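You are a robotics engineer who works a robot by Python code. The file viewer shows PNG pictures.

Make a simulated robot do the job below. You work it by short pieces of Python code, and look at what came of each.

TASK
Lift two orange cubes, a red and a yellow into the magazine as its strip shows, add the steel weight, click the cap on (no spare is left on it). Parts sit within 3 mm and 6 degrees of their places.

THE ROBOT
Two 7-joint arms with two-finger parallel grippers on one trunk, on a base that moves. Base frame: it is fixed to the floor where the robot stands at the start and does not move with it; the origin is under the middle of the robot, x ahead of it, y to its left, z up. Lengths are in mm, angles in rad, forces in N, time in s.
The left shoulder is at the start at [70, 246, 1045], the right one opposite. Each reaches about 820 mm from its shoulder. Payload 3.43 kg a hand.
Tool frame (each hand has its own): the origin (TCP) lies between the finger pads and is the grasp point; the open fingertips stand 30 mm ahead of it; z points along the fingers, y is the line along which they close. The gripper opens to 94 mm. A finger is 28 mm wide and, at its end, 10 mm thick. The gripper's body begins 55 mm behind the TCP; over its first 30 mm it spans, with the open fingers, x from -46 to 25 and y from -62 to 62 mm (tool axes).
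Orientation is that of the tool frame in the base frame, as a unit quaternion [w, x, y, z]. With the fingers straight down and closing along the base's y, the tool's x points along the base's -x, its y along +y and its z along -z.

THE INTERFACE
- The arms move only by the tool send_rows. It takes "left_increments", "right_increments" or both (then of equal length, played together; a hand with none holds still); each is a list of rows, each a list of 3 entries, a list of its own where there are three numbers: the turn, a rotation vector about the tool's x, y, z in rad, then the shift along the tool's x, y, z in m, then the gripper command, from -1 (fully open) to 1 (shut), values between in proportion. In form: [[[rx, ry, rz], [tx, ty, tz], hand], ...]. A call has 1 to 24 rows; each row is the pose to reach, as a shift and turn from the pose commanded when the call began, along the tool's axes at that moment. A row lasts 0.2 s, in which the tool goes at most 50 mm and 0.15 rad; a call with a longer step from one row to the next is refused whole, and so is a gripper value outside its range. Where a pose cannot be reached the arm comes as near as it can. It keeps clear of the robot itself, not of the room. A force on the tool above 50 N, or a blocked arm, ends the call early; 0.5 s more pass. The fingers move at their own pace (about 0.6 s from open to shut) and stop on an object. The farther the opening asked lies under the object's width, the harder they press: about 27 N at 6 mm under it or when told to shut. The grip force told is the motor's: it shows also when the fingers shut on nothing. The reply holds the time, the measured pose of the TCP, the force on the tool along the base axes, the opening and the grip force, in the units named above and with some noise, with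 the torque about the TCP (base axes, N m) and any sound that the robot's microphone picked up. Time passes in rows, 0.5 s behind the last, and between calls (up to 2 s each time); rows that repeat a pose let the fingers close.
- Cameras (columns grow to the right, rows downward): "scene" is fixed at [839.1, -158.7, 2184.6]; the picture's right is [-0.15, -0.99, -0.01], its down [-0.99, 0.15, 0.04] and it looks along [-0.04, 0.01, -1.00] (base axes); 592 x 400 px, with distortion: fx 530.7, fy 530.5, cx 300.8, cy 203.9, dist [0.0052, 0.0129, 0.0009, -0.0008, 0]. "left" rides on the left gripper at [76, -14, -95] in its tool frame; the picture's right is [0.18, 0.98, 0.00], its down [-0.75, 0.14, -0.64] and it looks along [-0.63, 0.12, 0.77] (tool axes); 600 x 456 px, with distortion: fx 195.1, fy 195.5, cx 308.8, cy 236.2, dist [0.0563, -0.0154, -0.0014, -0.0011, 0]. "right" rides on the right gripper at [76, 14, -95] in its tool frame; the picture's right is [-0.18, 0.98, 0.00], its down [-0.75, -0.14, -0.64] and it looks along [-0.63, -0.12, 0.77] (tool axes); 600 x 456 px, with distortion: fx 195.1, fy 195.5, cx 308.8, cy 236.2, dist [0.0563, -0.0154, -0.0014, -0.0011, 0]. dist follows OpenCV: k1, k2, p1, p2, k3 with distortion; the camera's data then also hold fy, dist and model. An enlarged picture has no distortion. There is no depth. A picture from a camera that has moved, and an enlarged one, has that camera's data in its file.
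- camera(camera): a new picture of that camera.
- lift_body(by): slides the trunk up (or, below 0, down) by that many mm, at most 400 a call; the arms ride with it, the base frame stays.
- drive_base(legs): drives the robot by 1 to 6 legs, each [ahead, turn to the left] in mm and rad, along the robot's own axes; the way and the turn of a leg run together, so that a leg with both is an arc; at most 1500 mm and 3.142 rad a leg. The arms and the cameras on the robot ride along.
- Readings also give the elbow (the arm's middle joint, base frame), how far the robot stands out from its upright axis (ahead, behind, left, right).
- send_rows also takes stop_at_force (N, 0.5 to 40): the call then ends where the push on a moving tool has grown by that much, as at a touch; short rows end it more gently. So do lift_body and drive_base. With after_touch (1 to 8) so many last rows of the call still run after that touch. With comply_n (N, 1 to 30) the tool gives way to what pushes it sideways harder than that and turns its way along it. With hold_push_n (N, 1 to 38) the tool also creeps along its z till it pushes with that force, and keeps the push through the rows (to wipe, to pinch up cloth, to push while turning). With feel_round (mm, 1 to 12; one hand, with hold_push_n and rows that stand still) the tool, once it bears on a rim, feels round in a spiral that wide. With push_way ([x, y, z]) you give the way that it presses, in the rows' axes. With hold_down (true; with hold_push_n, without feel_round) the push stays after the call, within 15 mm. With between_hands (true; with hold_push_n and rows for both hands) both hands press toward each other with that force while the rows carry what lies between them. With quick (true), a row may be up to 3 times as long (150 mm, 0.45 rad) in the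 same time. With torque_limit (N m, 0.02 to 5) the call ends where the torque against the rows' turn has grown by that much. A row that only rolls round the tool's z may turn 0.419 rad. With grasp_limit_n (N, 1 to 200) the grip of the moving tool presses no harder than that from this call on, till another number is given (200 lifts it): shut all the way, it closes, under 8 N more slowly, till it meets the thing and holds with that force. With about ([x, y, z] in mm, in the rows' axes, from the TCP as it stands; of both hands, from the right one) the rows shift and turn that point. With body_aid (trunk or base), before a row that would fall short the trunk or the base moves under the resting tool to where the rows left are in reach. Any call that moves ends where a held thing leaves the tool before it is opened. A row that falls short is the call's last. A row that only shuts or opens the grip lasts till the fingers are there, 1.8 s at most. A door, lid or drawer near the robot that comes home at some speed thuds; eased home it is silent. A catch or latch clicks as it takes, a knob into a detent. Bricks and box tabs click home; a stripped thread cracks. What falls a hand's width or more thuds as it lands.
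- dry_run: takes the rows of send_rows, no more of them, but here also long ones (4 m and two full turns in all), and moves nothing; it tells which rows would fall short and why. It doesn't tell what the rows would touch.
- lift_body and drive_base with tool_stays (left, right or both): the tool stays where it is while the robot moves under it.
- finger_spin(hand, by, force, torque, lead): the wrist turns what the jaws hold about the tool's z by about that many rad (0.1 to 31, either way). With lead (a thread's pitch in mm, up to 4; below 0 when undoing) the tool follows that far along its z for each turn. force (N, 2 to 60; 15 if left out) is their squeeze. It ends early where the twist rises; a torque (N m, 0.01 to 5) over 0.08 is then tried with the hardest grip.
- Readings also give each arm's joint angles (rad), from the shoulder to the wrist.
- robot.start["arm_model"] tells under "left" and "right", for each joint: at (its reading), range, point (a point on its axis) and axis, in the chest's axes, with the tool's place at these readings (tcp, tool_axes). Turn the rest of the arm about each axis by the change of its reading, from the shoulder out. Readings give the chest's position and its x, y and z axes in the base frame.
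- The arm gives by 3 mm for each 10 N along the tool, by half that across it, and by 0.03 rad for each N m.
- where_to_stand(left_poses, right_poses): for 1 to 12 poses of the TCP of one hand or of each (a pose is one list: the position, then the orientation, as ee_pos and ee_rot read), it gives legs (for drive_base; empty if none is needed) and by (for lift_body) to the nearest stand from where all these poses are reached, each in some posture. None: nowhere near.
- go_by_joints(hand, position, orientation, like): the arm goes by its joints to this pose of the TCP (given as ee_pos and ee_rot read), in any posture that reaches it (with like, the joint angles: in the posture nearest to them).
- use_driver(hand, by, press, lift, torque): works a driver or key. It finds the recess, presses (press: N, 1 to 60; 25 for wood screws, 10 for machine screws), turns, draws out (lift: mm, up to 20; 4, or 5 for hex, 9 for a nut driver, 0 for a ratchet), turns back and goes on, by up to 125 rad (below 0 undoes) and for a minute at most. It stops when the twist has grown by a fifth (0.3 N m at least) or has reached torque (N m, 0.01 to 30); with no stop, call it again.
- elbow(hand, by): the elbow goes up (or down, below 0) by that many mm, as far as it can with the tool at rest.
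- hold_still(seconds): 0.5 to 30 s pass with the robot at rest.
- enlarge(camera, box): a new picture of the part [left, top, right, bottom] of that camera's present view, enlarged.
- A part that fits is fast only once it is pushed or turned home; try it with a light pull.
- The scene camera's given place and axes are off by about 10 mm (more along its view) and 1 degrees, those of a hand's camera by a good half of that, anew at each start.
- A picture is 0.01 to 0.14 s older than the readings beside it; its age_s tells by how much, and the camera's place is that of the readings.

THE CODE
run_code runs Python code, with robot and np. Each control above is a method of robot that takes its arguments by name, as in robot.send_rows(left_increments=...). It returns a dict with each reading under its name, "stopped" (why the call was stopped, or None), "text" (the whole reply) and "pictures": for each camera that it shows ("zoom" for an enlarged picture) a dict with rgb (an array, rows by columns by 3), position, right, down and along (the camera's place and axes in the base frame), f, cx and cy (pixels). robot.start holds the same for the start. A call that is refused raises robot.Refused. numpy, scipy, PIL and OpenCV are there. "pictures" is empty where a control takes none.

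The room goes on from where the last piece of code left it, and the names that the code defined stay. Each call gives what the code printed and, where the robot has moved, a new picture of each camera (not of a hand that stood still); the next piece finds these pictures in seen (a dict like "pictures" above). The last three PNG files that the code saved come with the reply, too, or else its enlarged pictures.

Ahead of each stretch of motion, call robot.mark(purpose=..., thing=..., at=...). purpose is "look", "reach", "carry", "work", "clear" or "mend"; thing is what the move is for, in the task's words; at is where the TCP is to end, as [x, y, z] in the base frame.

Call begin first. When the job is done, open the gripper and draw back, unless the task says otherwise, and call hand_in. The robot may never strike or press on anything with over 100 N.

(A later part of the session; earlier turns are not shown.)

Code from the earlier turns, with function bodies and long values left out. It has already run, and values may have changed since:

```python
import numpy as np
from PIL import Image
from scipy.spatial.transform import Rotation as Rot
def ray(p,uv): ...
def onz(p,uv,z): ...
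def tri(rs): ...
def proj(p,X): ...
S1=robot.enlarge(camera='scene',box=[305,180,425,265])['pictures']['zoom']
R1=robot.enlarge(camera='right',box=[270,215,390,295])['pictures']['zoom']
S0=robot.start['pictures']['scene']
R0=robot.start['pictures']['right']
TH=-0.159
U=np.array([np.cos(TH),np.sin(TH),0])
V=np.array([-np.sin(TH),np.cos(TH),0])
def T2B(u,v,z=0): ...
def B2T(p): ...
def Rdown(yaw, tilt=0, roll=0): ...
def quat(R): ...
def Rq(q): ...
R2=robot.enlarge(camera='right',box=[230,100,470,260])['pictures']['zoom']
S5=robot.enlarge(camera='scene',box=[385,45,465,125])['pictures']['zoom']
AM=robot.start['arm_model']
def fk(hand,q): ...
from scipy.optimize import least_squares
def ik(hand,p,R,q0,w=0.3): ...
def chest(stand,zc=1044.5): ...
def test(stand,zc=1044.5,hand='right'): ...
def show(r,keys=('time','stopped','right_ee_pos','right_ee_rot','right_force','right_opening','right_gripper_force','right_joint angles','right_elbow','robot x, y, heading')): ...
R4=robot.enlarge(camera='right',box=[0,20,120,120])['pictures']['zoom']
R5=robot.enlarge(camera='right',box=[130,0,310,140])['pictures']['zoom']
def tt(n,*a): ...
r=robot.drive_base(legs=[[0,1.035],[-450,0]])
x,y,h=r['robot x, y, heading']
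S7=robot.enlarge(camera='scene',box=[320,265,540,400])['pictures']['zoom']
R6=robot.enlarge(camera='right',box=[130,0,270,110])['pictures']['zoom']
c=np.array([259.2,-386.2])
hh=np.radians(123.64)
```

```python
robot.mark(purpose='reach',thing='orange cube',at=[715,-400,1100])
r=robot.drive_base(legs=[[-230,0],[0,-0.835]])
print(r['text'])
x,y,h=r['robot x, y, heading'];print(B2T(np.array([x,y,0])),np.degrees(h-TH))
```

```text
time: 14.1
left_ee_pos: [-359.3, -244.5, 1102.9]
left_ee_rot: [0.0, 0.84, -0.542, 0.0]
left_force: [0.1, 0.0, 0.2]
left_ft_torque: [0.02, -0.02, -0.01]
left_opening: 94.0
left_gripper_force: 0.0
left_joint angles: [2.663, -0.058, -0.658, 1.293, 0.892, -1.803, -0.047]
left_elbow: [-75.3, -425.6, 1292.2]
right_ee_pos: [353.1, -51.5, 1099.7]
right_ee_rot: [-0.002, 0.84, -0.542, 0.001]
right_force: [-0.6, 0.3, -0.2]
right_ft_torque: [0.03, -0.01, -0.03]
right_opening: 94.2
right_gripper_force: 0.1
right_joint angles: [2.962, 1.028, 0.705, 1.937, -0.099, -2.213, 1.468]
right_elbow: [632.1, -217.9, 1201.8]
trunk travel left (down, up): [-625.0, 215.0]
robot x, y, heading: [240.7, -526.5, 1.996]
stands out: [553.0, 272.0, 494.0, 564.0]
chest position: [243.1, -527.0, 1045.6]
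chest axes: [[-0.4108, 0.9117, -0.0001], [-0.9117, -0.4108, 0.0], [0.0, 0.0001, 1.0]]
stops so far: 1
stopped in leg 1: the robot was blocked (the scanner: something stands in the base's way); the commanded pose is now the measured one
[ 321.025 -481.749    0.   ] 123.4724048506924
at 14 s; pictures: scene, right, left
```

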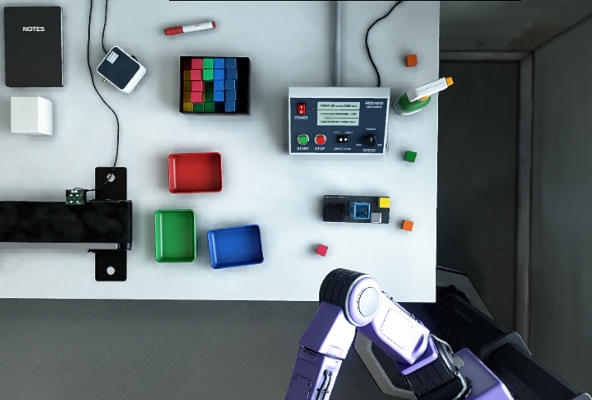

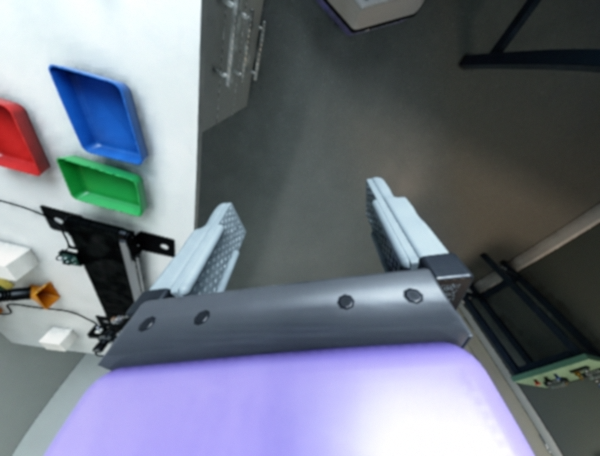

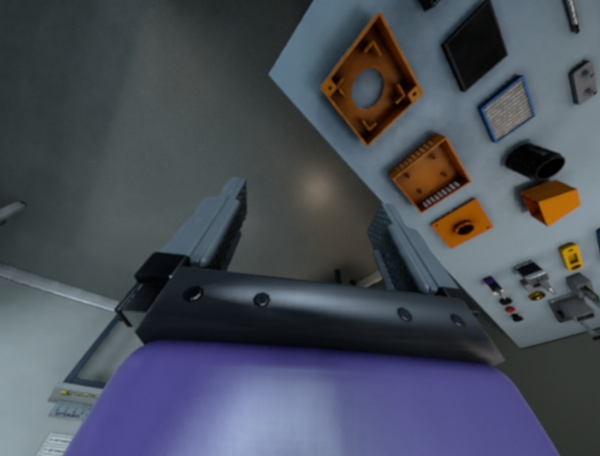

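```python
P3=dict(seen)
for n,p,uv,z in [('red',S1,(95,331),765),('far',S5,(231,70),765),('orange',S1,(498,214),765),('nozzle',S5,(420,177),960),('head rear',S5,(228,255),970),('bottle base',S5,(205,295),740),('corner',S7,(311,117),740)]:
    x=B2T(onz(p,uv,z));print(n,x,x+[31,-6,0])
print(B2T(onz(R2,(42,229),740)),B2T(onz(R2,(595,211),740)),B2T(onz(R2,(95,450),740)))
# max shoulder-wrist distance
q=np.array(AM['right']['at'])
for e in [0.04,0.2,0.4,0.6,0.8]:
    q[3]=e;pts=fk('right',q)[2];print(e,np.linalg.norm(pts[5]-pts[1]))
for yaw,tilt in [(95,0.3),(95,0.6),(80,0.6)]:
    pose=list(T2B(1205,-308,765)-10*Rdown(TH+np.radians(yaw),tilt)[:,2])+quat(Rdown(TH+np.radians(yaw),tilt))
    w=robot.where_to_stand(right_poses=[pose]);print(w['text'])
S8=robot.enlarge(camera='scene',box=[400,240,560,400])['pictures']['zoom']
```

```text
red [666.006 -73.224 765.   ] [697.006 -79.224 765.   ]
far [1177.117 -304.959  765.   ] [1208.117 -310.959  765.   ]
orange [ 735.461 -302.58   765.   ] [ 766.461 -308.58   765.   ]
nozzle [1084.889 -353.649  960.   ] [1115.889 -359.649  960.   ]
head rear [1047.163 -264.533  970.   ] [1078.163 -270.533  970.   ]
bottle base [1062.223 -298.069  740.   ] [1093.223 -304.069  740.   ]
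corner [ 524.789 -386.342  740.   ] [ 555.789 -392.342  740.   ]
[ 558.699 -387.124  740.   ] [554.037 141.144 740.   ] [ 885.523 -387.583  740.   ]
0.04 625.1215454259839
0.2 626.8738645615036
0.4 623.4553006712649
0.6 613.8398842138491
0.8 598.1252517589733
legs: [[0.0, 0.785], [-530.3, 0.0], [0.0, -0.785]]
by: 100.0
legs: [[0.0, 0.785], [-530.3, 0.0], [0.0, -0.785]]
by: 100.0
legs: [[0.0, 0.785], [-530.3, 0.0], [0.0, -0.785]]
by: 100.0
at 14 s; pictures: scene, 054_zoom.png
```

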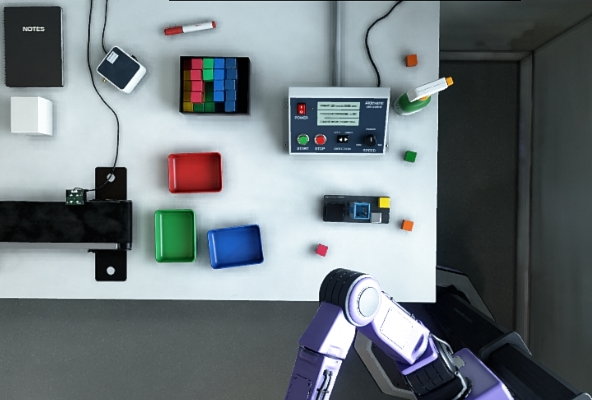

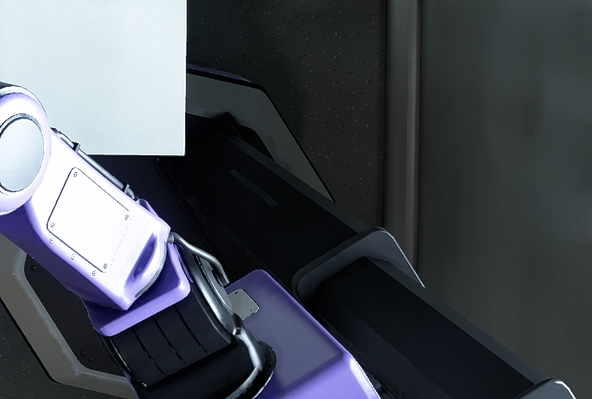

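```python
robot.mark(purpose='reach',thing='orange cube',at=[690,-400,1100])
r=robot.drive_base(legs=[[0,-0.25],[-110,0.35],[0,-0.89]])
print(r['text'])
x,y,h=r['robot x, y, heading'];print(B2T(np.array([x,y,0])),np.degrees(h-TH))
```

```text
time: 16.4
left_ee_pos: [-353.9, -236.4, 1103.5]
left_ee_rot: [0.0, 0.836, -0.549, 0.001]
left_force: [-0.1, -0.2, -0.3]
left_ft_torque: [0.01, 0.0, -0.05]
left_opening: 94.0
left_gripper_force: 0.1
left_joint angles: [2.663, -0.058, -0.658, 1.293, 0.892, -1.803, -0.047]
left_elbow: [-76.2, -418.0, 1293.2]
right_ee_pos: [360.5, -53.3, 1098.8]
right_ee_rot: [0.0, 0.836, -0.549, 0.0]
right_force: [-1.2, 0.1, 0.2]
right_ft_torque: [0.02, -0.02, 0.03]
right_opening: 94.2
right_gripper_force: 0.1
right_joint angles: [2.962, 1.028, 0.705, 1.937, -0.099, -2.213, 1.468]
right_elbow: [635.2, -223.7, 1205.9]
trunk travel left (down, up): [-625.0, 215.0]
robot x, y, heading: [240.9, -528.5, 1.979]
stands out: [553.0, 272.0, 494.0, 564.0]
chest position: [243.1, -527.0, 1045.6]
chest axes: [[-0.3973, 0.9177, -0.0001], [-0.9177, -0.3973, 0.0001], [0.0, 0.0001, 1.0]]
stops so far: 2
stopped in leg 1: the robot was blocked (the scanner: something stands in the base's way); the commanded pose is now the measured one
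[ 321.539 -483.692    0.   ] 122.49837659897
at 16 s; pictures: scene, right, left
```

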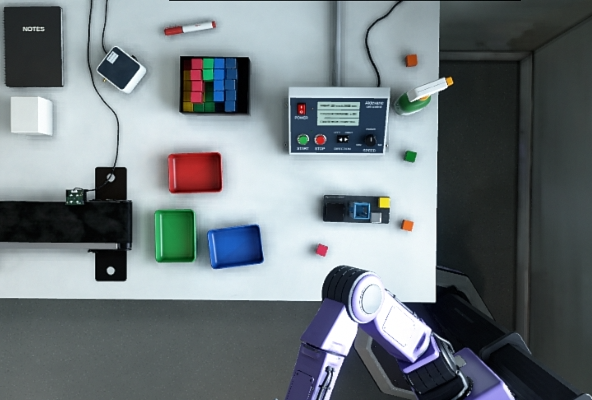

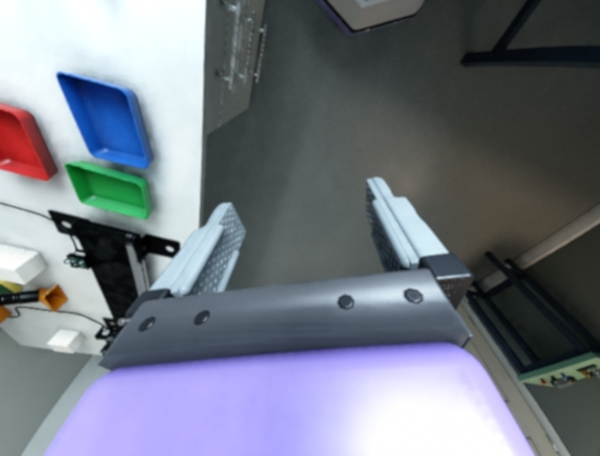

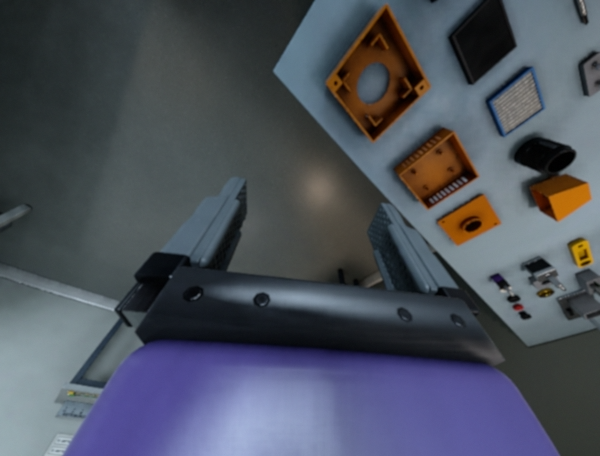

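```python
def simlegs(u,v,h,legs):
    for d,t in legs:
        ds=[]
        for i in range(50):
            h+=t/100;u+=d/50*np.cos(h);v+=d/50*np.sin(h);h+=t/100
            ds.append(np.hypot(604-u,-360-v))
        print(round(u),round(v),round(np.degrees(h),1),'min leg',round(min(ds)),'end',round(ds[-1]))
simlegs(321.5,-483.7,np.radians(122.5),[[50,0],[25,-0.46],[-182,0.8],[0,-1.08]])
robot.mark(purpose='mend',thing='stand for the orange cubes',at=[690,-400,1100])
r=robot.drive_base(legs=[[50,0],[25,-0.46]])
print(r['text'])
x,y,h=r['robot x, y, heading'];print(B2T(np.array([x,y,0])),np.degrees(h-TH))
```

```text
295 -442 122.5 min leg 309 end 320
286 -418 96.1 min leg 320 end 323
373 -573 142.0 min leg 315 end 315
373 -573 80.1 min leg 315 end 315
time: 19.0
left_ee_pos: [-192.2, 66.3, 1103.9]
left_ee_rot: [0.0, -0.693, 0.721, 0.001]
left_force: [0.8, 0.4, -0.3]
left_ft_torque: [-0.03, -0.01, 0.0]
left_opening: 94.0
left_gripper_force: 0.0
left_joint angles: [2.663, -0.056, -0.656, 1.292, 0.892, -1.805, -0.045]
left_elbow: [-19.6, -225.4, 1293.2]
right_ee_pos: [532.2, -81.8, 1099.1]
right_ee_rot: [-0.001, -0.694, 0.72, 0.001]
right_force: [-0.5, 0.3, 0.5]
right_ft_torque: [0.0, -0.02, 0.0]
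right_opening: 94.2
right_gripper_force: 0.0
right_joint angles: [2.964, 1.03, 0.703, 1.939, -0.099, -2.213, 1.468]
right_elbow: [707.2, -354.6, 1204.6]
trunk travel left (down, up): [-625.0, 215.0]
robot x, y, heading: [217.9, -453.8, 1.529]
stands out: [554.0, 272.0, 494.0, 564.0]
chest position: [218.8, -456.4, 1044.0]
chest axes: [[0.041, 0.9992, -0.0002], [-0.9992, 0.041, 0.0005], [0.0005, 0.0001, 1.0]]
stops so far: 2
[ 287.002 -413.576    0.   ] 96.71527581808296
at 19 s; pictures: scene, right, left
```

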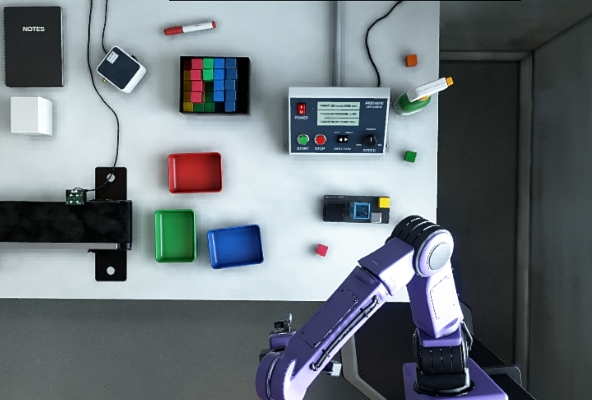

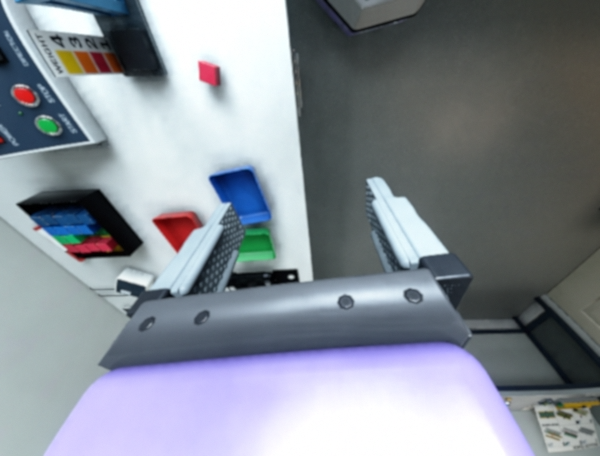

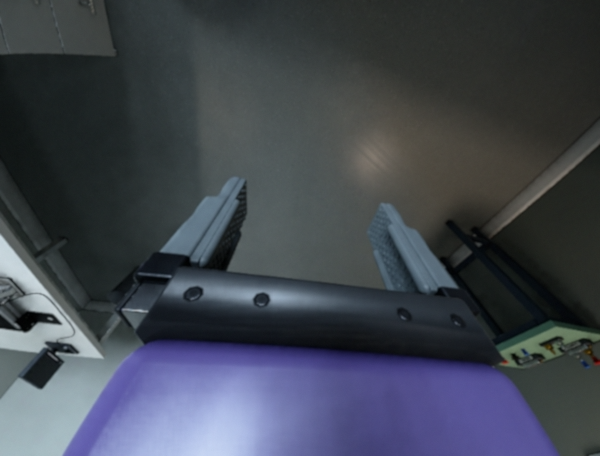

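```python
P4=dict(seen)
R7=robot.enlarge(camera='right',box=[15,0,175,110])['pictures']['zoom']
R8=robot.enlarge(camera='right',box=[150,30,250,106])['pictures']['zoom']
simlegs(287,-413.6,np.radians(96.7),[[-188,0.75],[0,-1.05]])
r=robot.drive_base(legs=[[-186,0.75],[0,-1.06]])
print(r['text'])
x,y,h=r['robot x, y, heading'];print(B2T(np.array([x,y,0])),np.degrees(h-TH))
```

```text
374 -575 139.7 min leg 315 end 315
374 -575 79.5 min leg 315 end 315
time: 24.4
left_ee_pos: [30.1, -7.3, 1104.5]
left_ee_rot: [0.0, -0.582, 0.813, 0.0]
left_force: [-0.2, 0.1, 0.2]
left_ft_torque: [-0.02, -0.02, 0.0]
left_opening: 94.0
left_gripper_force: 0.1
left_joint angles: [2.665, -0.054, -0.654, 1.292, 0.888, -1.803, -0.044]
left_elbow: [112.4, -333.7, 1292.3]
right_ee_pos: [683.2, -352.3, 1098.3]
right_ee_rot: [-0.001, -0.583, 0.813, 0.0]
right_force: [-0.6, 0.2, -0.2]
right_ft_torque: [0.0, 0.03, 0.01]
right_opening: 94.2
right_gripper_force: 0.0
right_joint angles: [2.965, 1.028, 0.7, 1.939, -0.101, -2.21, 1.463]
right_elbow: [776.3, -666.5, 1205.0]
trunk travel left (down, up): [-625.0, 215.0]
robot x, y, heading: [275.3, -625.5, 1.242]
stands out: [554.0, 272.0, 494.0, 564.0]
chest position: [276.5, -624.4, 1045.3]
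chest axes: [[0.3227, 0.9465, -0.0004], [-0.9465, 0.3227, 0.0003], [0.0004, 0.0003, 1.0]]
stops so far: 2
[ 370.863 -574.022    0.   ] 80.27138709782834
at 24 s; pictures: scene, right, left, 060_zoom.png, 061_zoom.png
```

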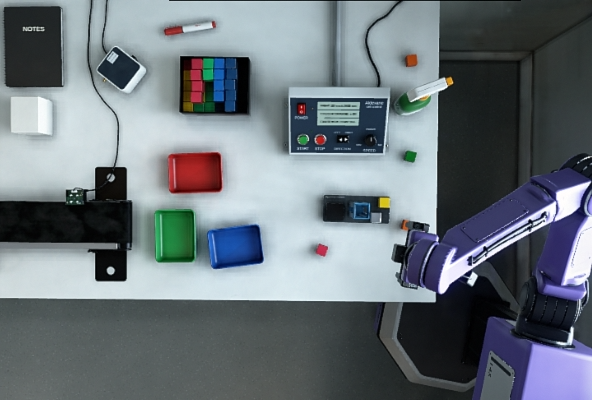

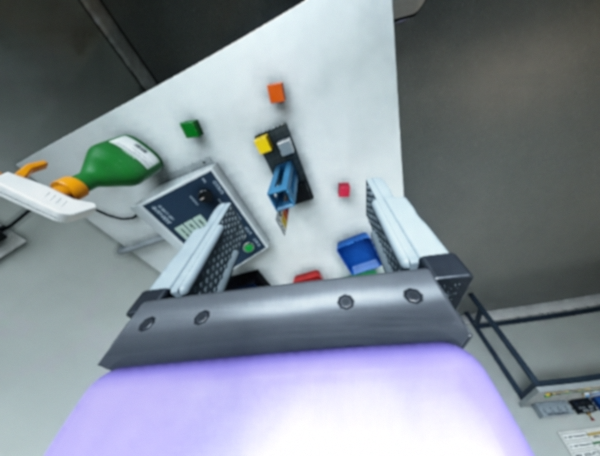

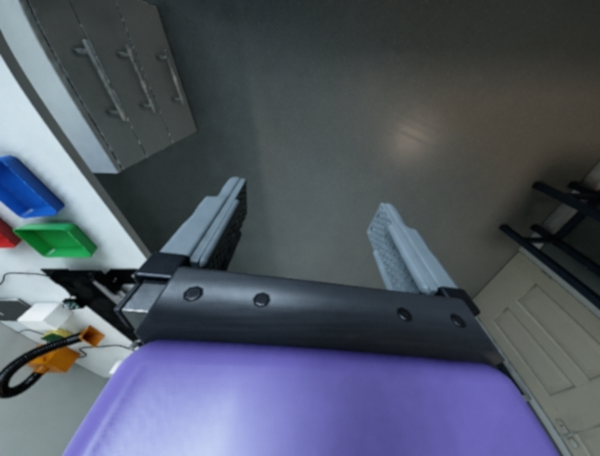

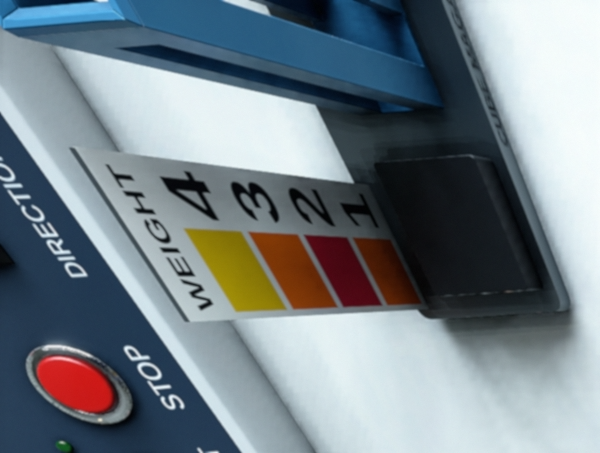

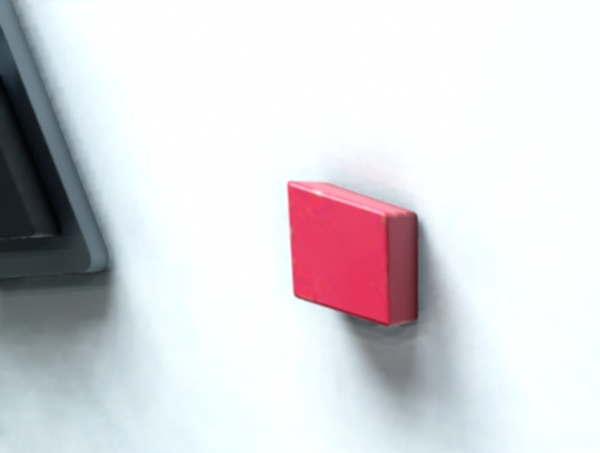

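```python
P5=dict(seen);r5=r
R9=robot.enlarge(camera='right',box=[225,118,345,240])['pictures']['zoom']
R10=robot.enlarge(camera='right',box=[235,60,335,136])['pictures']['zoom']
R11=robot.enlarge(camera='right',box=[0,100,210,260])['pictures']['zoom']
```

```text
at 24 s; pictures: 064_zoom.png, 065_zoom.png, 066_zoom.png
```

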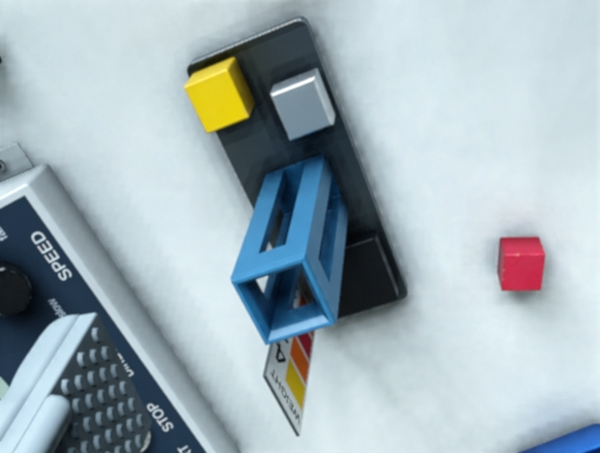

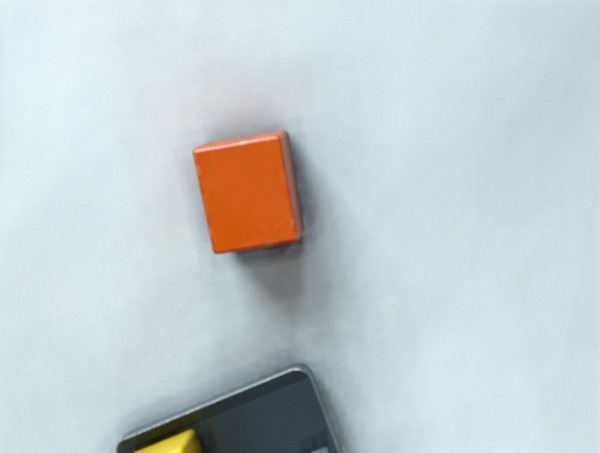

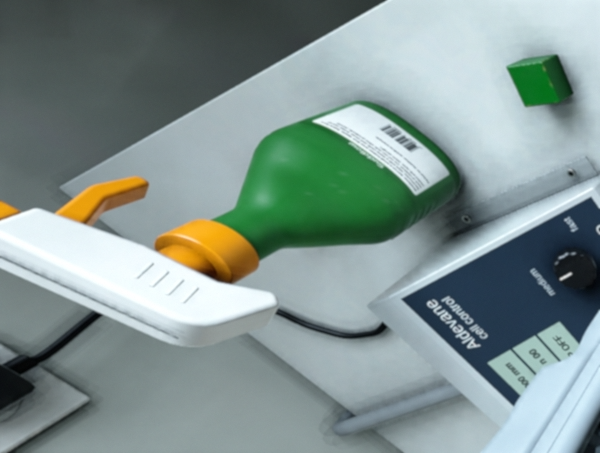

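```python
R12=robot.enlarge(camera='right',box=[245,165,345,241])['pictures']['zoom']
R13=robot.enlarge(camera='right',box=[295,150,395,226])['pictures']['zoom']
R14=robot.enlarge(camera='right',box=[230,115,330,191])['pictures']['zoom']
```

```text
at 24 s; pictures: 067_zoom.png, 068_zoom.png, 069_zoom.png
```

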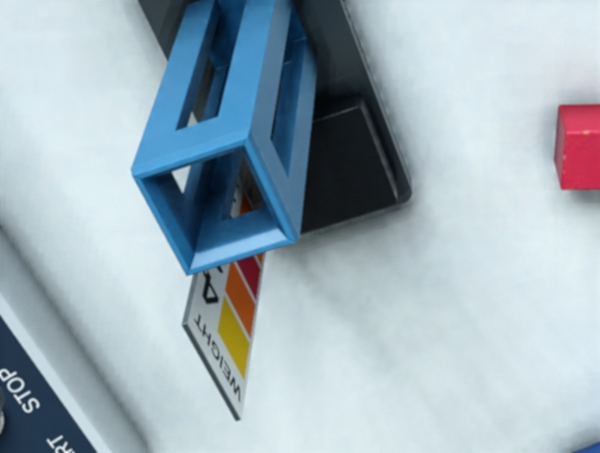

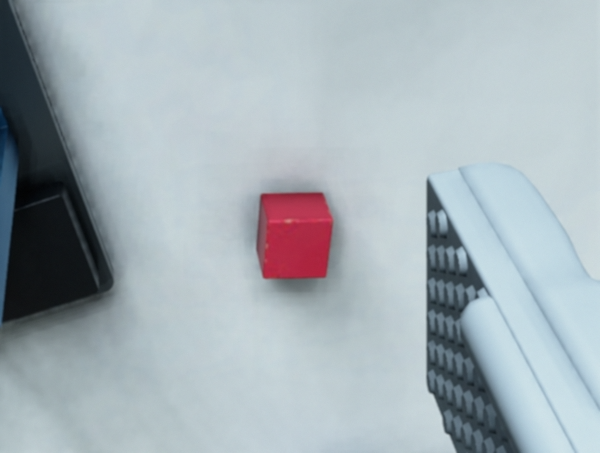

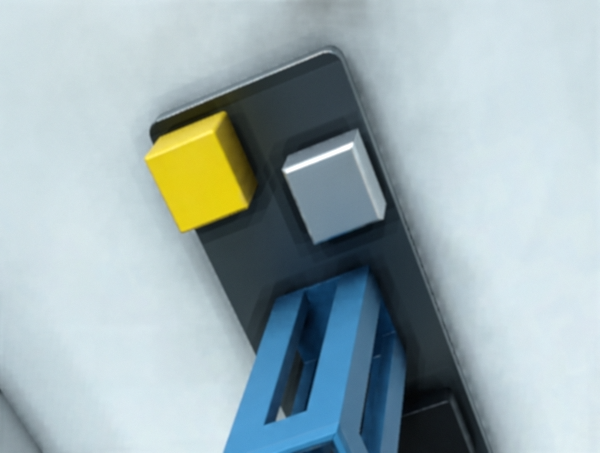

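```python
S9=robot.enlarge(camera='scene',box=[335,190,395,230])['pictures']['zoom']
def camR(p):
    M=np.stack([p['right'],p['down'],p['along']],1).astype(float)
    u,s,vt=np.linalg.svd(M);return u@vt
def corr(p,c):
    M=camR(p);q=dict(p)
    q['position']=np.array(p['position'])+M@c[:3]
    M2=M@Rot.from_rotvec(c[3:]).as_matrix()
    q['right'],q['down'],q['along']=M2[:,0],M2[:,1],M2[:,2]
    return q
CN={'FL':(-1,1),'FR':(-1,-1),'BL':(1,1),'BR':(1,-1),'C':(0,0)}
def corner(o,k):
    u,v,z,yaw,s=o;a,b=CN[k];c,sn=np.cos(yaw),np.sin(yaw)
    return T2B(u+s/2*(a*c-b*sn),v+s/2*(a*sn+b*c),z)
OBJ={'mag':[808,-170,890,0,36],'magb':[808,-170,750,0,36],'yel':[830,-240,775,0,25],'steel':[790,-218,770,0,25],'o1':[766,-308,765,-.2,25],'red':[698,-79,765,-.3,25],'cap':[800,-112,767,0,44],'far':[1208,-311,765,.1,25]}
OBS=[]
def ob(p,cam,view,o,**k):
    for a,uv in k.items(): OBS.append((p,cam,view,o,a,np.array(uv,float)))
ob(R12,'r',5,'mag',BR=(132,175),FR=(247,139),FL=(298,240),BL=(188,275))
ob(S9,'s',-1,'mag',BL=(189,129),BR=(341,131),FR=(337,287),FL=(185,282))
ob(R14,'r',5,'magb',BR=(277,297),FR=(369,266))
ob(R7,'r',4,'magb',FL=(443,105))
ob(R1,'r',0,'magb',FR=(277,209),FL=(335,209))
ob(S9,'s',-1,'magb',BL=(146,118),FL=(140,255))
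ob(R14,'r',5,'yel',BR=(145,157),FR=(214,127),FL=(249,207),BL=(181,233))
ob(S9,'s',-1,'yel',BL=(440,74),BR=(540,77),FR=(535,177),FL=(438,173))
ob(R1,'r',0,'yel',FR=(175,267),FL=(215,267),BL=(215,294),BR=(176,294))
ob(R14,'r',5,'steel',BR=(283,170),FR=(353,143),FL=(384,219),BL=(314,245))
ob(S9,'s',-1,'steel',BL=(354,221),BR=(455,223),FR=(451,323),FL=(351,320))
ob(R1,'r',0,'steel',FR=(205,217),FL=(249,217),BL=(248,245),BR=(206,245))
ob(R10,'r',5,'o1',BR=(193,151),FR=(279,136),FL=(298,238),BL=(214,254))
ob(S1,'s',-1,'o1',BL=(480,186),BR=(524,196),FR=(514,241),FL=(470,231))
ob(R1,'r',0,'o1',FR=(67,183),FL=(110,187),BL=(105,219),BR=(63,213))
ob(R13,'r',5,'red',BR=(267,220),FR=(333,220),FL=(327,278),BL=(263,279))
ob(R8,'r',4,'red',BR=(288,181),FR=(387,213),FL=(389,326),BL=(294,296))
ob(S1,'s',-1,'red',BL=(80,301),BR=(123,316),FR=(108,360),FL=(66,344))
ob(R4,'r',1,'red',BR=(235,123),FR=(288,96),FL=(354,185),BL=(307,209))
ob(R1,'r',0,'red',FR=(468,82),FL=(507,94),BL=(487,126),BR=(446,114))
ob(S1,'s',-1,'cap',BL=(116,108),BR=(196,110),FR=(193,190),FL=(114,188))
ob(R7,'r',4,'cap',BR=(375,161),FR=(476,155),FL=(532,290))
ob(R4,'r',1,'cap',BR=(12,245),FR=(41,161),FL=(196,281),BL=(163,357))
ob(R12,'r',5,'cap',FR=(354,109),FL=(394,203))
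ob(S5,'s',-1,'far',BL=(205,50),BR=(254,45),FR=(258,93),FL=(209,98))
CAL={'r':np.zeros(6),'s':np.zeros(6)};VW={}
def solve(verbose=True,vs=(1.0,0.002)):
    global CAL,VW
    names=list(OBJ);views=sorted({o[2] for o in OBS if o[2]>=0})
    x0=np.r_[CAL['r'],CAL['s'],np.concatenate([OBJ[n] for n in names]),np.concatenate([VW.get(v,np.zeros(6)) for v in views])]
    n0=12+5*len(names)
    def unp(x): return {'r':x[:6],'s':x[6:12]},{n:x[12+5*i:17+5*i] for i,n in enumerate(names)},{v:x[n0+6*i:n0+6*i+6] for i,v in enumerate(views)}
    def f(x,det=False):
        cal,O,vw=unp(x);res=[];cache={}
        for p,cam,view,o,k,uv in OBS:
            if id(p) not in cache: cache[id(p)]=corr(p,cal[cam]+(vw[view] if view>=0 else 0))
            q=cache[id(p)];X=corner(O[o],k)-q['position'];d=X@q['along']
            res.append((np.array([X@q['right'],X@q['down']])/d*q['f']+[q['cx'],q['cy']]-uv)/1.5)
        if det: return np.array(res)*1.5
        pr=[cal['r'][:3]/4,cal['r'][3:]/0.008,cal['s'][:3]/[10,10,20],cal['s'][3:]/0.017]
        for v in views:
            sc=2.0 if v<5 else 1.0
            pr+=[vw[v][:3]/vs[0]/sc,vw[v][3:]/vs[1]]
        pr+=[(O['mag'][[0,1,3,4]]-O['magb'][[0,1,3,4]])/[.3,.3,.002,.2],[(O['o1'][2]-O['red'][2])/.2,(O['far'][2]-O['red'][2])/.2]]
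        return np.r_[np.concatenate(res),np.concatenate(pr)]
    s=least_squares(f,x0,x_scale='jac',loss='soft_l1',f_scale=2)
    CAL,O,VW=unp(s.x)
    for n in names: OBJ[n]=O[n].copy()
    if verbose:
        sd=np.sqrt(np.diag(np.linalg.pinv(s.jac.T@s.jac)))
        print('cal',CAL,'sd',sd[:6])
        for i,n in enumerate(names): print(n,OBJ[n][:3].round(1),'yaw',round(np.degrees(OBJ[n][3]),1),'size',round(OBJ[n][4],1),'sd',sd[12+5*i:15+5*i].round(1))
        e=f(s.x,True);print('rms',np.sqrt((e**2).mean()))
        for o,ee in zip(OBS,e):
            if np.abs(ee).max()>3.5: print(o[2:5],ee.round(1))
solve()
print(VW)
```

```text
cal {'r': array([ 5.151,  0.255, -0.953,  0.001,  0.001, -0.001]), 's': array([ 4.534,  0.994, 27.064,  0.019, -0.001, -0.004])} sd [2.398 3.081 3.368 0.004 0.003 0.003]
mag [ 805.4 -164.8  886.7] yaw -0.7 size 36.8 sd [2.4 2.2 4.4]
magb [ 805.4 -165.   754.2] yaw -0.8 size 36.8 sd [2.5 2.2 4.8]
yel [ 824.  -235.1  779.5] yaw -1.0 size 25.8 sd [2.6 2.3 4.7]
steel [ 784.7 -214.3  773.8] yaw -0.8 size 26.1 sd [2.4 2.2 4.7]
o1 [ 764.4 -299.3  767.1] yaw -12.0 size 25.2 sd [2.5 2.4 4.6]
red [695.7 -75.  767.1] yaw -19.0 size 25.3 sd [2.1 2.  4.6]
cap [ 797.9 -107.4  766.9] yaw -0.8 size 44.4 sd [2.4 2.2 4.8]
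far [1197.1 -302.2  767.1] yaw 6.2 size 25.3 sd [4.2 3.5 4.6]
rms 1.069570238867287
(5, 'mag', 'FR') [ 1.4 -3.7]
(5, 'cap', 'FR') [ 5.4 -3.3]
{0: array([0.388, 0.005, 0.915, 0.   , 0.   , 0.   ]), 1: array([ 0.973,  0.585, -0.119, -0.   ,  0.001, -0.001]), 4: array([-0.189,  0.553, -1.491,  0.   , -0.001, -0.   ]), 5: array([-0.015, -0.269,  0.097,  0.   , -0.   ,  0.   ])}
at 24 s; pictures: 070_zoom.png
```

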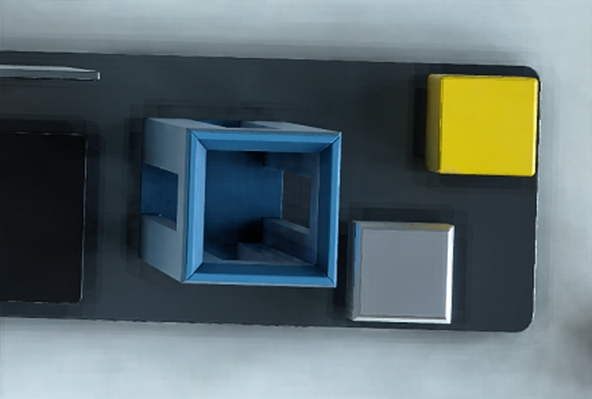

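```python
F1=robot.enlarge(camera='right',box=[340,165,490,315])['pictures']['zoom']
F2=robot.enlarge(camera='right',box=[115,185,265,335])['pictures']['zoom']
S10=robot.enlarge(camera='scene',box=[380,205,490,300])['pictures']['zoom']
```

```text
at 24 s; pictures: 071_zoom.png, 072_zoom.png, 073_zoom.png
```

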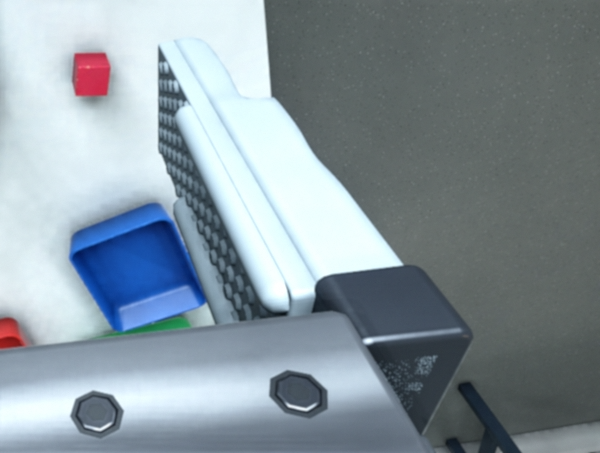

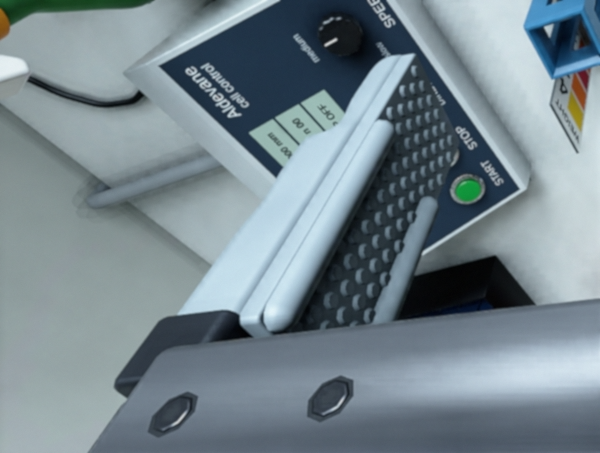

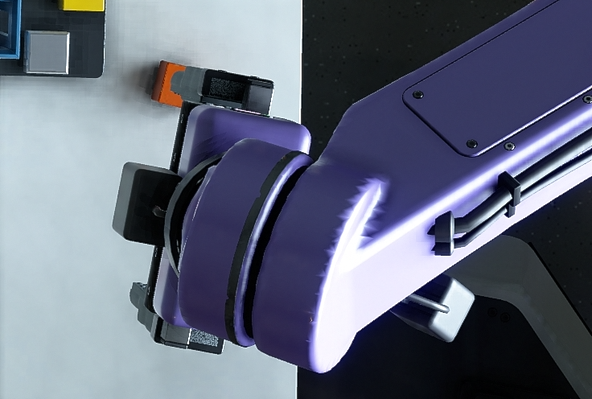

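```python
def toolray(p,rd,uv,cal=None):
    o,v=ray(corr(p,CAL['r'] if cal is None else cal),uv)
    R=Rq(rd['right_ee_rot']);return R.T@(o-np.array(rd['right_ee_pos'])),R.T@v
def onplane(ov,ax,val):
    o,v=ov;return o+v*(val-o[ax])/v[ax]
for cal in [None,np.zeros(6)]:
  print('cam',toolray(F1,r5,(300,200),cal)[0])
  print('tip corners z=30')
  for p,uv in [(R13,(428,178)),(R13,(428,390)),(F1,(159,45)),(F1,(159,152)),(F2,(414,54)),(F2,(459,150))]:
    print(uv,onplane(toolray(p,r5,uv,cal),2,30))
  print('x=14')
  for uv in [(159,45),(176,39),(205,42),(240,97),(274,97),(318,160),(403,265),(317,280),(470,335),(180,110),(275,310),(292,313)]:
    print(uv,onplane(toolray(F1,r5,uv,cal),0,14))
  for uv in [(414,54),(385,57),(335,135),(292,140),(180,312),(385,122),(270,328)]:
    print(uv,onplane(toolray(F2,r5,uv,cal),0,14))
```

```text
cam [ 76.145  18.606 -96.054]
tip corners z=30
(428, 178) [13.446 46.37  30.   ]
(428, 390) [-15.735  46.415  30.   ]
(159, 45) [13.496 46.439 30.   ]
(159, 152) [-15.638  46.494  30.   ]
(414, 54) [ 13.729 -51.169  30.   ]
(459, 150) [-16.661 -52.098  30.   ]
x=14
(159, 45) [14.    46.216 28.987]
(176, 39) [14.    50.256 30.473]
(205, 42) [14.    55.501 26.721]
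(240, 97) [14.    55.191  2.633]
(274, 97) [14.    60.612  0.833]
(318, 160) [ 14.     60.132 -19.068]
(403, 265) [ 14.     60.847 -42.438]
(317, 280) [ 14.     50.172 -43.181]
(470, 335) [ 14.     62.179 -53.731]
(180, 110) [14.    44.     1.429]
(275, 310) [ 14.     43.599 -47.143]
(292, 313) [ 14.     45.332 -47.897]
(414, 54) [ 14.    -50.867  29.453]
(385, 57) [ 14.    -58.729  30.482]
(335, 135) [ 14.    -58.409  -0.282]
(292, 140) [ 14.    -68.331   0.36 ]
(180, 312) [ 14.    -65.575 -42.035]
(385, 122) [ 14.    -48.166   1.624]
(270, 328) [ 14.    -47.878 -47.005]
cam [ 76.684  13.466 -95.16 ]
tip corners z=30
(428, 178) [14.205 40.994 30.   ]
(428, 390) [-14.813  41.005  30.   ]
(159, 45) [14.255 41.063 30.   ]
(159, 152) [-14.716  41.084  30.   ]
(414, 54) [ 14.638 -55.9    30.   ]
(459, 150) [-15.574 -56.885  30.   ]
x=14
(159, 45) [14.    41.176 30.51 ]
(176, 39) [14.    45.236 31.989]
(205, 42) [14.    50.507 28.208]
(240, 97) [14.    50.205  4.033]
(274, 97) [14.    55.654  2.212]
(318, 160) [ 14.     55.183 -17.776]
(403, 265) [ 14.     55.914 -41.27 ]
(317, 280) [ 14.     45.175 -42.001]
(470, 335) [ 14.     57.259 -52.631]
(180, 110) [14.    38.954  2.852]
(275, 310) [ 14.     38.562 -45.977]
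(292, 313) [ 14.     40.306 -46.739]
(414, 54) [ 14.    -56.613  31.286]
(385, 57) [ 14.    -64.55   32.346]
(335, 135) [ 14.    -64.28    1.388]
(292, 140) [ 14.    -74.307   2.06 ]
(180, 312) [ 14.    -71.599 -40.672]
(385, 122) [ 14.    -53.929   3.281]
(270, 328) [ 14.    -53.713 -45.71 ]
at 24 s; pictures: none, as the robot has not moved
```

```python
def nominal_tool(p,rd):
    R=Rq(rd['right_ee_rot']);q=dict(p)
    # nominal mount, in tool axes
    q['position']=np.array([76,14,-95.])
    M=R.T@camR(p);q['right'],q['down'],q['along']=M.T
    return q
F1t=nominal_tool(F1,r5);F2t=nominal_tool(F2,r5);R13t=nominal_tool(R13,r5)
print(camR(F1t), Rq(r5['right_ee_rot']).T@(F1['position']-np.array(r5['right_ee_pos'])))
ms=[]
for pp,rd in [(R0,robot.start),(P5['right'],r5),(F1,r5)]:
    print(Rq(rd['right_ee_rot']).T@camR(pp), Rq(rd['right_ee_rot']).T@(pp['position']-np.array(rd['right_ee_pos'])))
im=Image.new('RGB',(1800,1360))
for i,(p,c) in enumerate([(F1,(175,70)),(F2,(410,90)),(F1,(170,170)),(F2,(440,180)),(F1,(280,300)),(F2,(270,315))]):
    im.paste(Image.fromarray(p['rgb']).crop((c[0]-50,c[1]-50,c[0]+50,c[1]+50)).resize((600,600),Image.BICUBIC),((i//2)*600,(i%2)*680))
im.resize((1350,1020)).save('f.png')
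```

```text
[[-0.185 -0.752 -0.633]
 [ 0.983 -0.141 -0.119]
 [-0.    -0.644  0.765]] [ 76.684  13.466 -95.16 ]
[[-0.185 -0.752 -0.632]
 [ 0.983 -0.141 -0.119]
 [ 0.    -0.644  0.765]] [ 75.87   15.241 -94.47 ]
[[-0.185 -0.752 -0.633]
 [ 0.983 -0.141 -0.119]
 [-0.    -0.644  0.765]] [ 76.684  13.466 -95.16 ]
[[-0.185 -0.752 -0.633]
 [ 0.983 -0.141 -0.119]
 [-0.    -0.644  0.765]] [ 76.684  13.466 -95.16 ]
at 24 s; pictures: f.png
```

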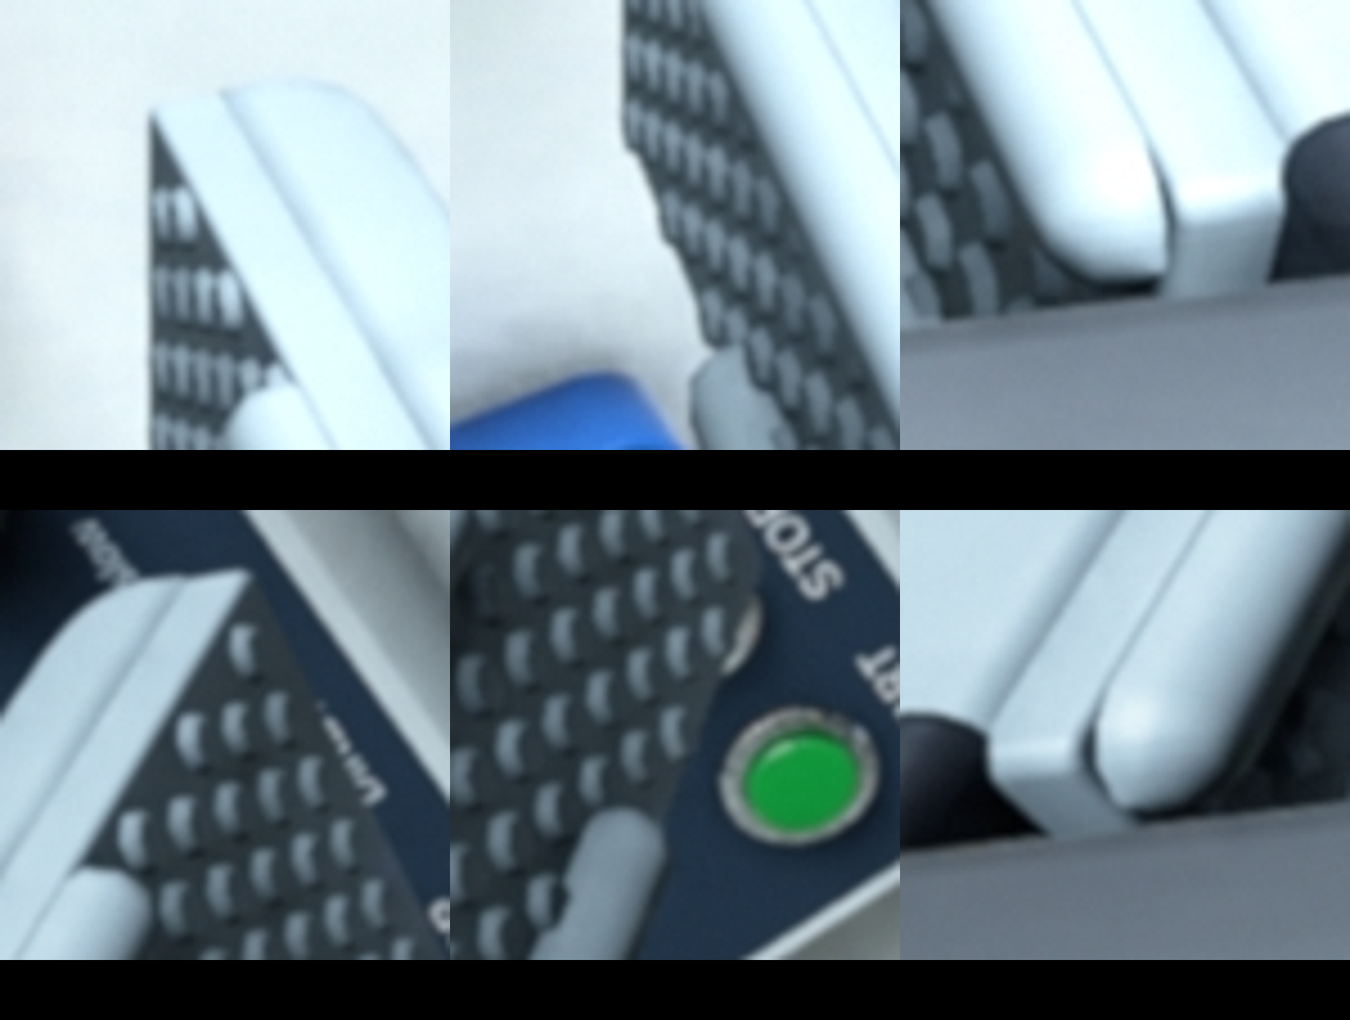

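```python
MC=camR(F1t)  # nominal camera axes in the tool frame
FOBS=[(F1t,(1,1,0),(158.8,44.4)),(F2t,(1,-1,0),(415.1,53.3)),(F1t,(-1,1,0),(159.1,152.9)),(F2t,(-1,-1,0),(458.9,144.4)),(F1t,(1,1,1),(291.8,300.7)),(F2t,(1,-1,1),(260,321.7))]
FP=np.array([14.,48.,30.,-45.])
EXTRA=[]
def solve(verbose=True,vs=(0.6,0.0015)):
    global CAL,VW,FP
    names=list(OBJ);views=sorted({o[2] for o in OBS if o[2]>=0})
    x0=np.r_[CAL['r'],CAL['s'],np.concatenate([OBJ[n] for n in names]),np.concatenate([VW.get(v,np.zeros(6)) for v in views]),FP]
    n0=12+5*len(names)
    def unp(x): return {'r':x[:6],'s':x[6:12]},{n:x[12+5*i:17+5*i] for i,n in enumerate(names)},{v:x[n0+6*i:n0+6*i+6] for i,v in enumerate(views)},x[-4:]
    def pj(q,X):
        X=X-q['position'];return np.array([X@q['right'],X@q['down']])/(X@q['along'])*q['f']+[q['cx'],q['cy']]
    def f(x,det=False):
        cal,O,vw,fp=unp(x);res=[];cache={}
        for p,cam,view,o,k,uv in OBS:
            if id(p) not in cache: cache[id(p)]=corr(p,cal[cam]+(vw[view] if view>=0 else 0))
            res.append((pj(cache[id(p)],corner(O[o],k))-uv)/1.5)
        for p,(a,b,c),uv in FOBS:
            if id(p) not in cache: cache[id(p)]=corr(p,cal['r'])
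            res.append((pj(cache[id(p)],np.array([a*fp[0],b*fp[1],fp[2+c]]))-uv)/1.5)
        if det: return np.array(res)*1.5
        pr=[cal['r'][:3]/4,cal['r'][3:]/0.008,cal['s'][:3]/[10,10,20],cal['s'][3:]/0.017,(fp[:3]-[14,48,30])/[.5,1,.5]]
        for v in views:
            sc=3.0 if v<5 else 1.0
            pr+=[vw[v][:3]/vs[0]/sc,vw[v][3:]/vs[1]]
        pr+=[(O['mag'][[0,1,3,4]]-O['magb'][[0,1,3,4]])/[.3,.3,.002,.2],[(O['o1'][2]-O['red'][2])/.2,(O['far'][2]-O['red'][2])/.2]]
        for e in EXTRA: pr.append(np.atleast_1d(e(O)))
        return np.r_[np.concatenate(res),np.concatenate(pr)]
    s=least_squares(f,x0,x_scale='jac',loss='soft_l1',f_scale=2)
    CAL,O,VW,FP=unp(s.x)
    for n in names: OBJ[n]=O[n].copy()
    if verbose:
        sd=np.sqrt(np.diag(np.linalg.pinv(s.jac.T@s.jac)))
        print('cal',CAL,'sd',sd[:6],'FP',FP)
        for i,n in enumerate(names): print(n,OBJ[n][:3].round(1),'yaw',round(np.degrees(OBJ[n][3]),1),'size',round(OBJ[n][4],1),'sd',sd[12+5*i:15+5*i].round(1))
        e=f(s.x,True);print('rms',np.sqrt((e**2).mean()),'fingers',e[-6:].round(1).tolist())
        for o,ee in zip(OBS,e):
            if np.abs(ee).max()>3.5: print(o[2:5],ee.round(1))
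solve()
def cr(p,view=None): return corr(p,CAL['r']+(VW.get(view,0)))
def cs(p): return corr(p,CAL['s'])
tt('strip R',(cr(R7,4),(75,148)),(cr(R12,5),(184,323)))
tt('strip L',(cr(R7,4),(188,321)),(cr(R12,5),(238,420)))
tt('head rear',(cs(S5),(220,258)),(cr(R11,5),(235,335)))
tt('collar',(cs(S5),(290,255)),(cr(R11,5),(200,248)))
tt('green',(cs(S0),(410.7,156.3)),(cr(R11,5),(533,84)))
for z in [960,980,1000,1020]: print(z,'nozzle tip',B2T(onz(cs(S5),(432,175),z)),'head front',B2T(onz(cs(S5),(398,180),z)))
print('base centre',B2T(onz(cs(S5),(200,300),742)),'shoulder R',B2T(onz(cs(S5),(325,260),880)))
print('panel back right top');tt('',(cs(S5),(120,212)),(cr(R11,5),(368,305)))
```

```text
cal {'r': array([ 6.368, -1.675,  0.045, -0.001,  0.001, -0.004]), 's': array([ 3.245,  2.098, 29.02 ,  0.019, -0.   , -0.006])} sd [0.349 0.556 1.925 0.003 0.002 0.002] FP [ 14.153  47.879  29.968 -44.071]
mag [ 804.4 -164.   885. ] yaw -0.6 size 36.8 sd [1.1 1.3 2.1]
magb [ 804.4 -164.1  753. ] yaw -0.7 size 36.8 sd [1.1 1.3 2.5]
yel [ 823.1 -234.2  778.3] yaw -0.9 size 25.8 sd [1.2 1.3 2.4]
steel [ 783.9 -213.5  772.6] yaw -0.6 size 26.1 sd [1.1 1.3 2.4]
o1 [ 763.8 -298.5  765.9] yaw -11.8 size 25.2 sd [1.1 1.3 2.3]
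red [694.6 -74.5 765.9] yaw -18.9 size 25.2 sd [1.  1.3 2.3]
cap [ 796.7 -106.6  765.8] yaw -0.7 size 44.4 sd [1.2 1.4 2.4]
far [1196.2 -300.5  765.9] yaw 6.3 size 25.3 sd [2.5 2.2 2.3]
rms 1.0691669879808665 fingers [[0.4, 1.1], [0.3, 0.8], [-0.4, -1.7], [2.1, 0.6], [-0.0, -0.6], [-1.1, -0.0]]
(5, 'mag', 'FR') [ 1.3 -3.5]
(5, 'cap', 'FR') [ 5.6 -3.3]
strip R [ 836.  -124.3  875.8] [0.4 0.4]
strip L [836.3 -80.9 876.5] [0.4 0.4]
head rear [1067.1 -262.6  948.7] [1.6 1.6]
collar [1074.4 -301.1  918.1] [1.7 1.7]
green [ 944.7 -302.2  767.1] [0.4 0.4]
960 nozzle tip [1103.004 -353.026  960.   ] head front [1100.559 -337.854  960.   ]
980 nozzle tip [1098.777 -347.571  980.   ] head front [1096.373 -332.653  980.   ]
1000 nozzle tip [1094.55  -342.117 1000.   ] head front [1092.187 -327.452 1000.   ]
1020 nozzle tip [1090.323 -336.662 1020.   ] head front [1088.001 -322.251 1020.   ]
base centre [1081.302 -290.963  742.   ] shoulder R [1078.694 -324.602  880.   ]
panel back right top
 [1106.2 -230.5  848.5] [0.5 0.5]
at 24 s; pictures: none, as the robot has not moved
```

```python
from scipy.interpolate import CubicSpline, PchipInterpolator
from scipy.spatial.transform import Slerp
ST={'rd':r5,'g':94.0}
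def meas(rd=None):
    rd=rd or ST['rd'];return np.array(rd['right_ee_pos'],float),Rq(rd['right_ee_rot'])
def gcmd(w): return float(np.clip(1-2*w/94,-1,1))
def RT(yawdeg,tilt=0.): return Rdown(TH+np.radians(yawdeg),tilt)
def path(wps,start=None,vmax=42,wmax=0.13,ease=True,n=None):
    """wps: list of (pos base, R, opening). smooth path -> list of (p,R,w)"""
    p0,R0_=start or meas()
    P=[p0]+[np.array(w[0],float) for w in wps];Rs=[R0_]+[w[1] for w in wps];G=[ST['g']]+[w[2] for w in wps]
    rv=[Rot.from_matrix(R0_.T@R).as_rotvec() for R in Rs]
    s=[0]
    for i in range(1,len(P)):
        s.append(s[-1]+max(np.linalg.norm(P[i]-P[i-1])/vmax,Rot.from_matrix(Rs[i-1].T@Rs[i]).magnitude()/wmax,1e-3))
    f=PchipInterpolator(s,np.c_[np.array(P),np.array(rv),G])
    N=n or max(2,int(np.ceil(s[-1]*(1.25 if ease else 1)))+(1 if ease else 0))
    while True:
        t=np.arange(1,N+1)/N
        if ease:
            a=0.2;vv=1/(1-a)
            t=np.where(t<a,vv*t*t/(2*a),np.where(t>1-a,1-vv*(1-t)**2/(2*a),vv*(t-a/2)))
        X=f(t*s[-1]);out=[(x[:3],R0_@Rot.from_rotvec(x[3:6]).as_matrix(),x[6]) for x in X]
        pr=[(p0,R0_,0)]+out
        if all(np.linalg.norm(b[0]-a[0])<49 and Rot.from_matrix(a[1].T@b[1]).magnitude()<0.147 for a,b in zip(pr,pr[1:])): return out
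        N+=1
def rows(pl,start=None):
    p0,R0_=start or meas()
    return [[Rot.from_matrix(R0_.T@R).as_rotvec().tolist(),(R0_.T@(p-p0)/1000).tolist(),gcmd(w)] for p,R,w in pl]
def status(r):
    p,R=meas(r);z=R[:,2];y=R[:,1]
    yaw=np.degrees(np.arctan2(y@V,y@U))-90
    print('t',r['time'],'stopped',r['stopped'],'| T',B2T(p).round(1),'yaw',round(yaw,2),'zT',B2T(z).round(4),'y_z',round(y[2],4),'| F',r['right_force'],'open',r['right_opening'],'grip',r['right_gripper_force'])
    print('  q',r['right_joint angles'],'elbow',B2T(np.array(r['right_elbow'])).round(),'chest z',r['chest position'][2])
    for l in r['text'].split('\n'):
        if not any(l.startswith(k) for k in r.keys()): print('  >>',l)
def run(pl,start=None,**kw):
    start=start or meas()
    assert len(pl)<=24,len(pl)
    r=robot.send_rows(right_increments=rows(pl,start),**kw)
    ST['rd']=r;ST['g']=pl[-1][2];ST['cmd']=(pl[-1][0],pl[-1][1]) if not r['stopped'] else meas(r)
    status(r);return r
def dry(pl,start=None):
    r=robot.dry_run(right_increments=rows(pl,start));print(len(pl),'rows; dry:',r['text'])
o=OBJ['o1'];Rg=RT(90+np.degrees(o[3]))
pl=path([(T2B(o[0],o[1],840),Rg,46)])
dry(pl+[(T2B(o[0],o[1],786),Rg,46)])
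robot.mark(purpose='reach',thing='orange cube',at=T2B(o[0],o[1],786).tolist())
r=run(pl)
```

```text
10 rows; dry: every row is in reach
t 26.9 stopped None | T [ 766.4 -300.6  840.2] yaw 78.24 zT [ 0.004  0.001 -1.   ] y_z -0.0039 | F [0.1, 0.4, 1.3] open 45.7 grip 0.1
  q [2.412, 1.77, 0.723, 2.412, -0.991, -2.056, 1.431] elbow [ 912. -604. 1001.] chest z 1043.2
at 27 s; pictures: scene, right
```

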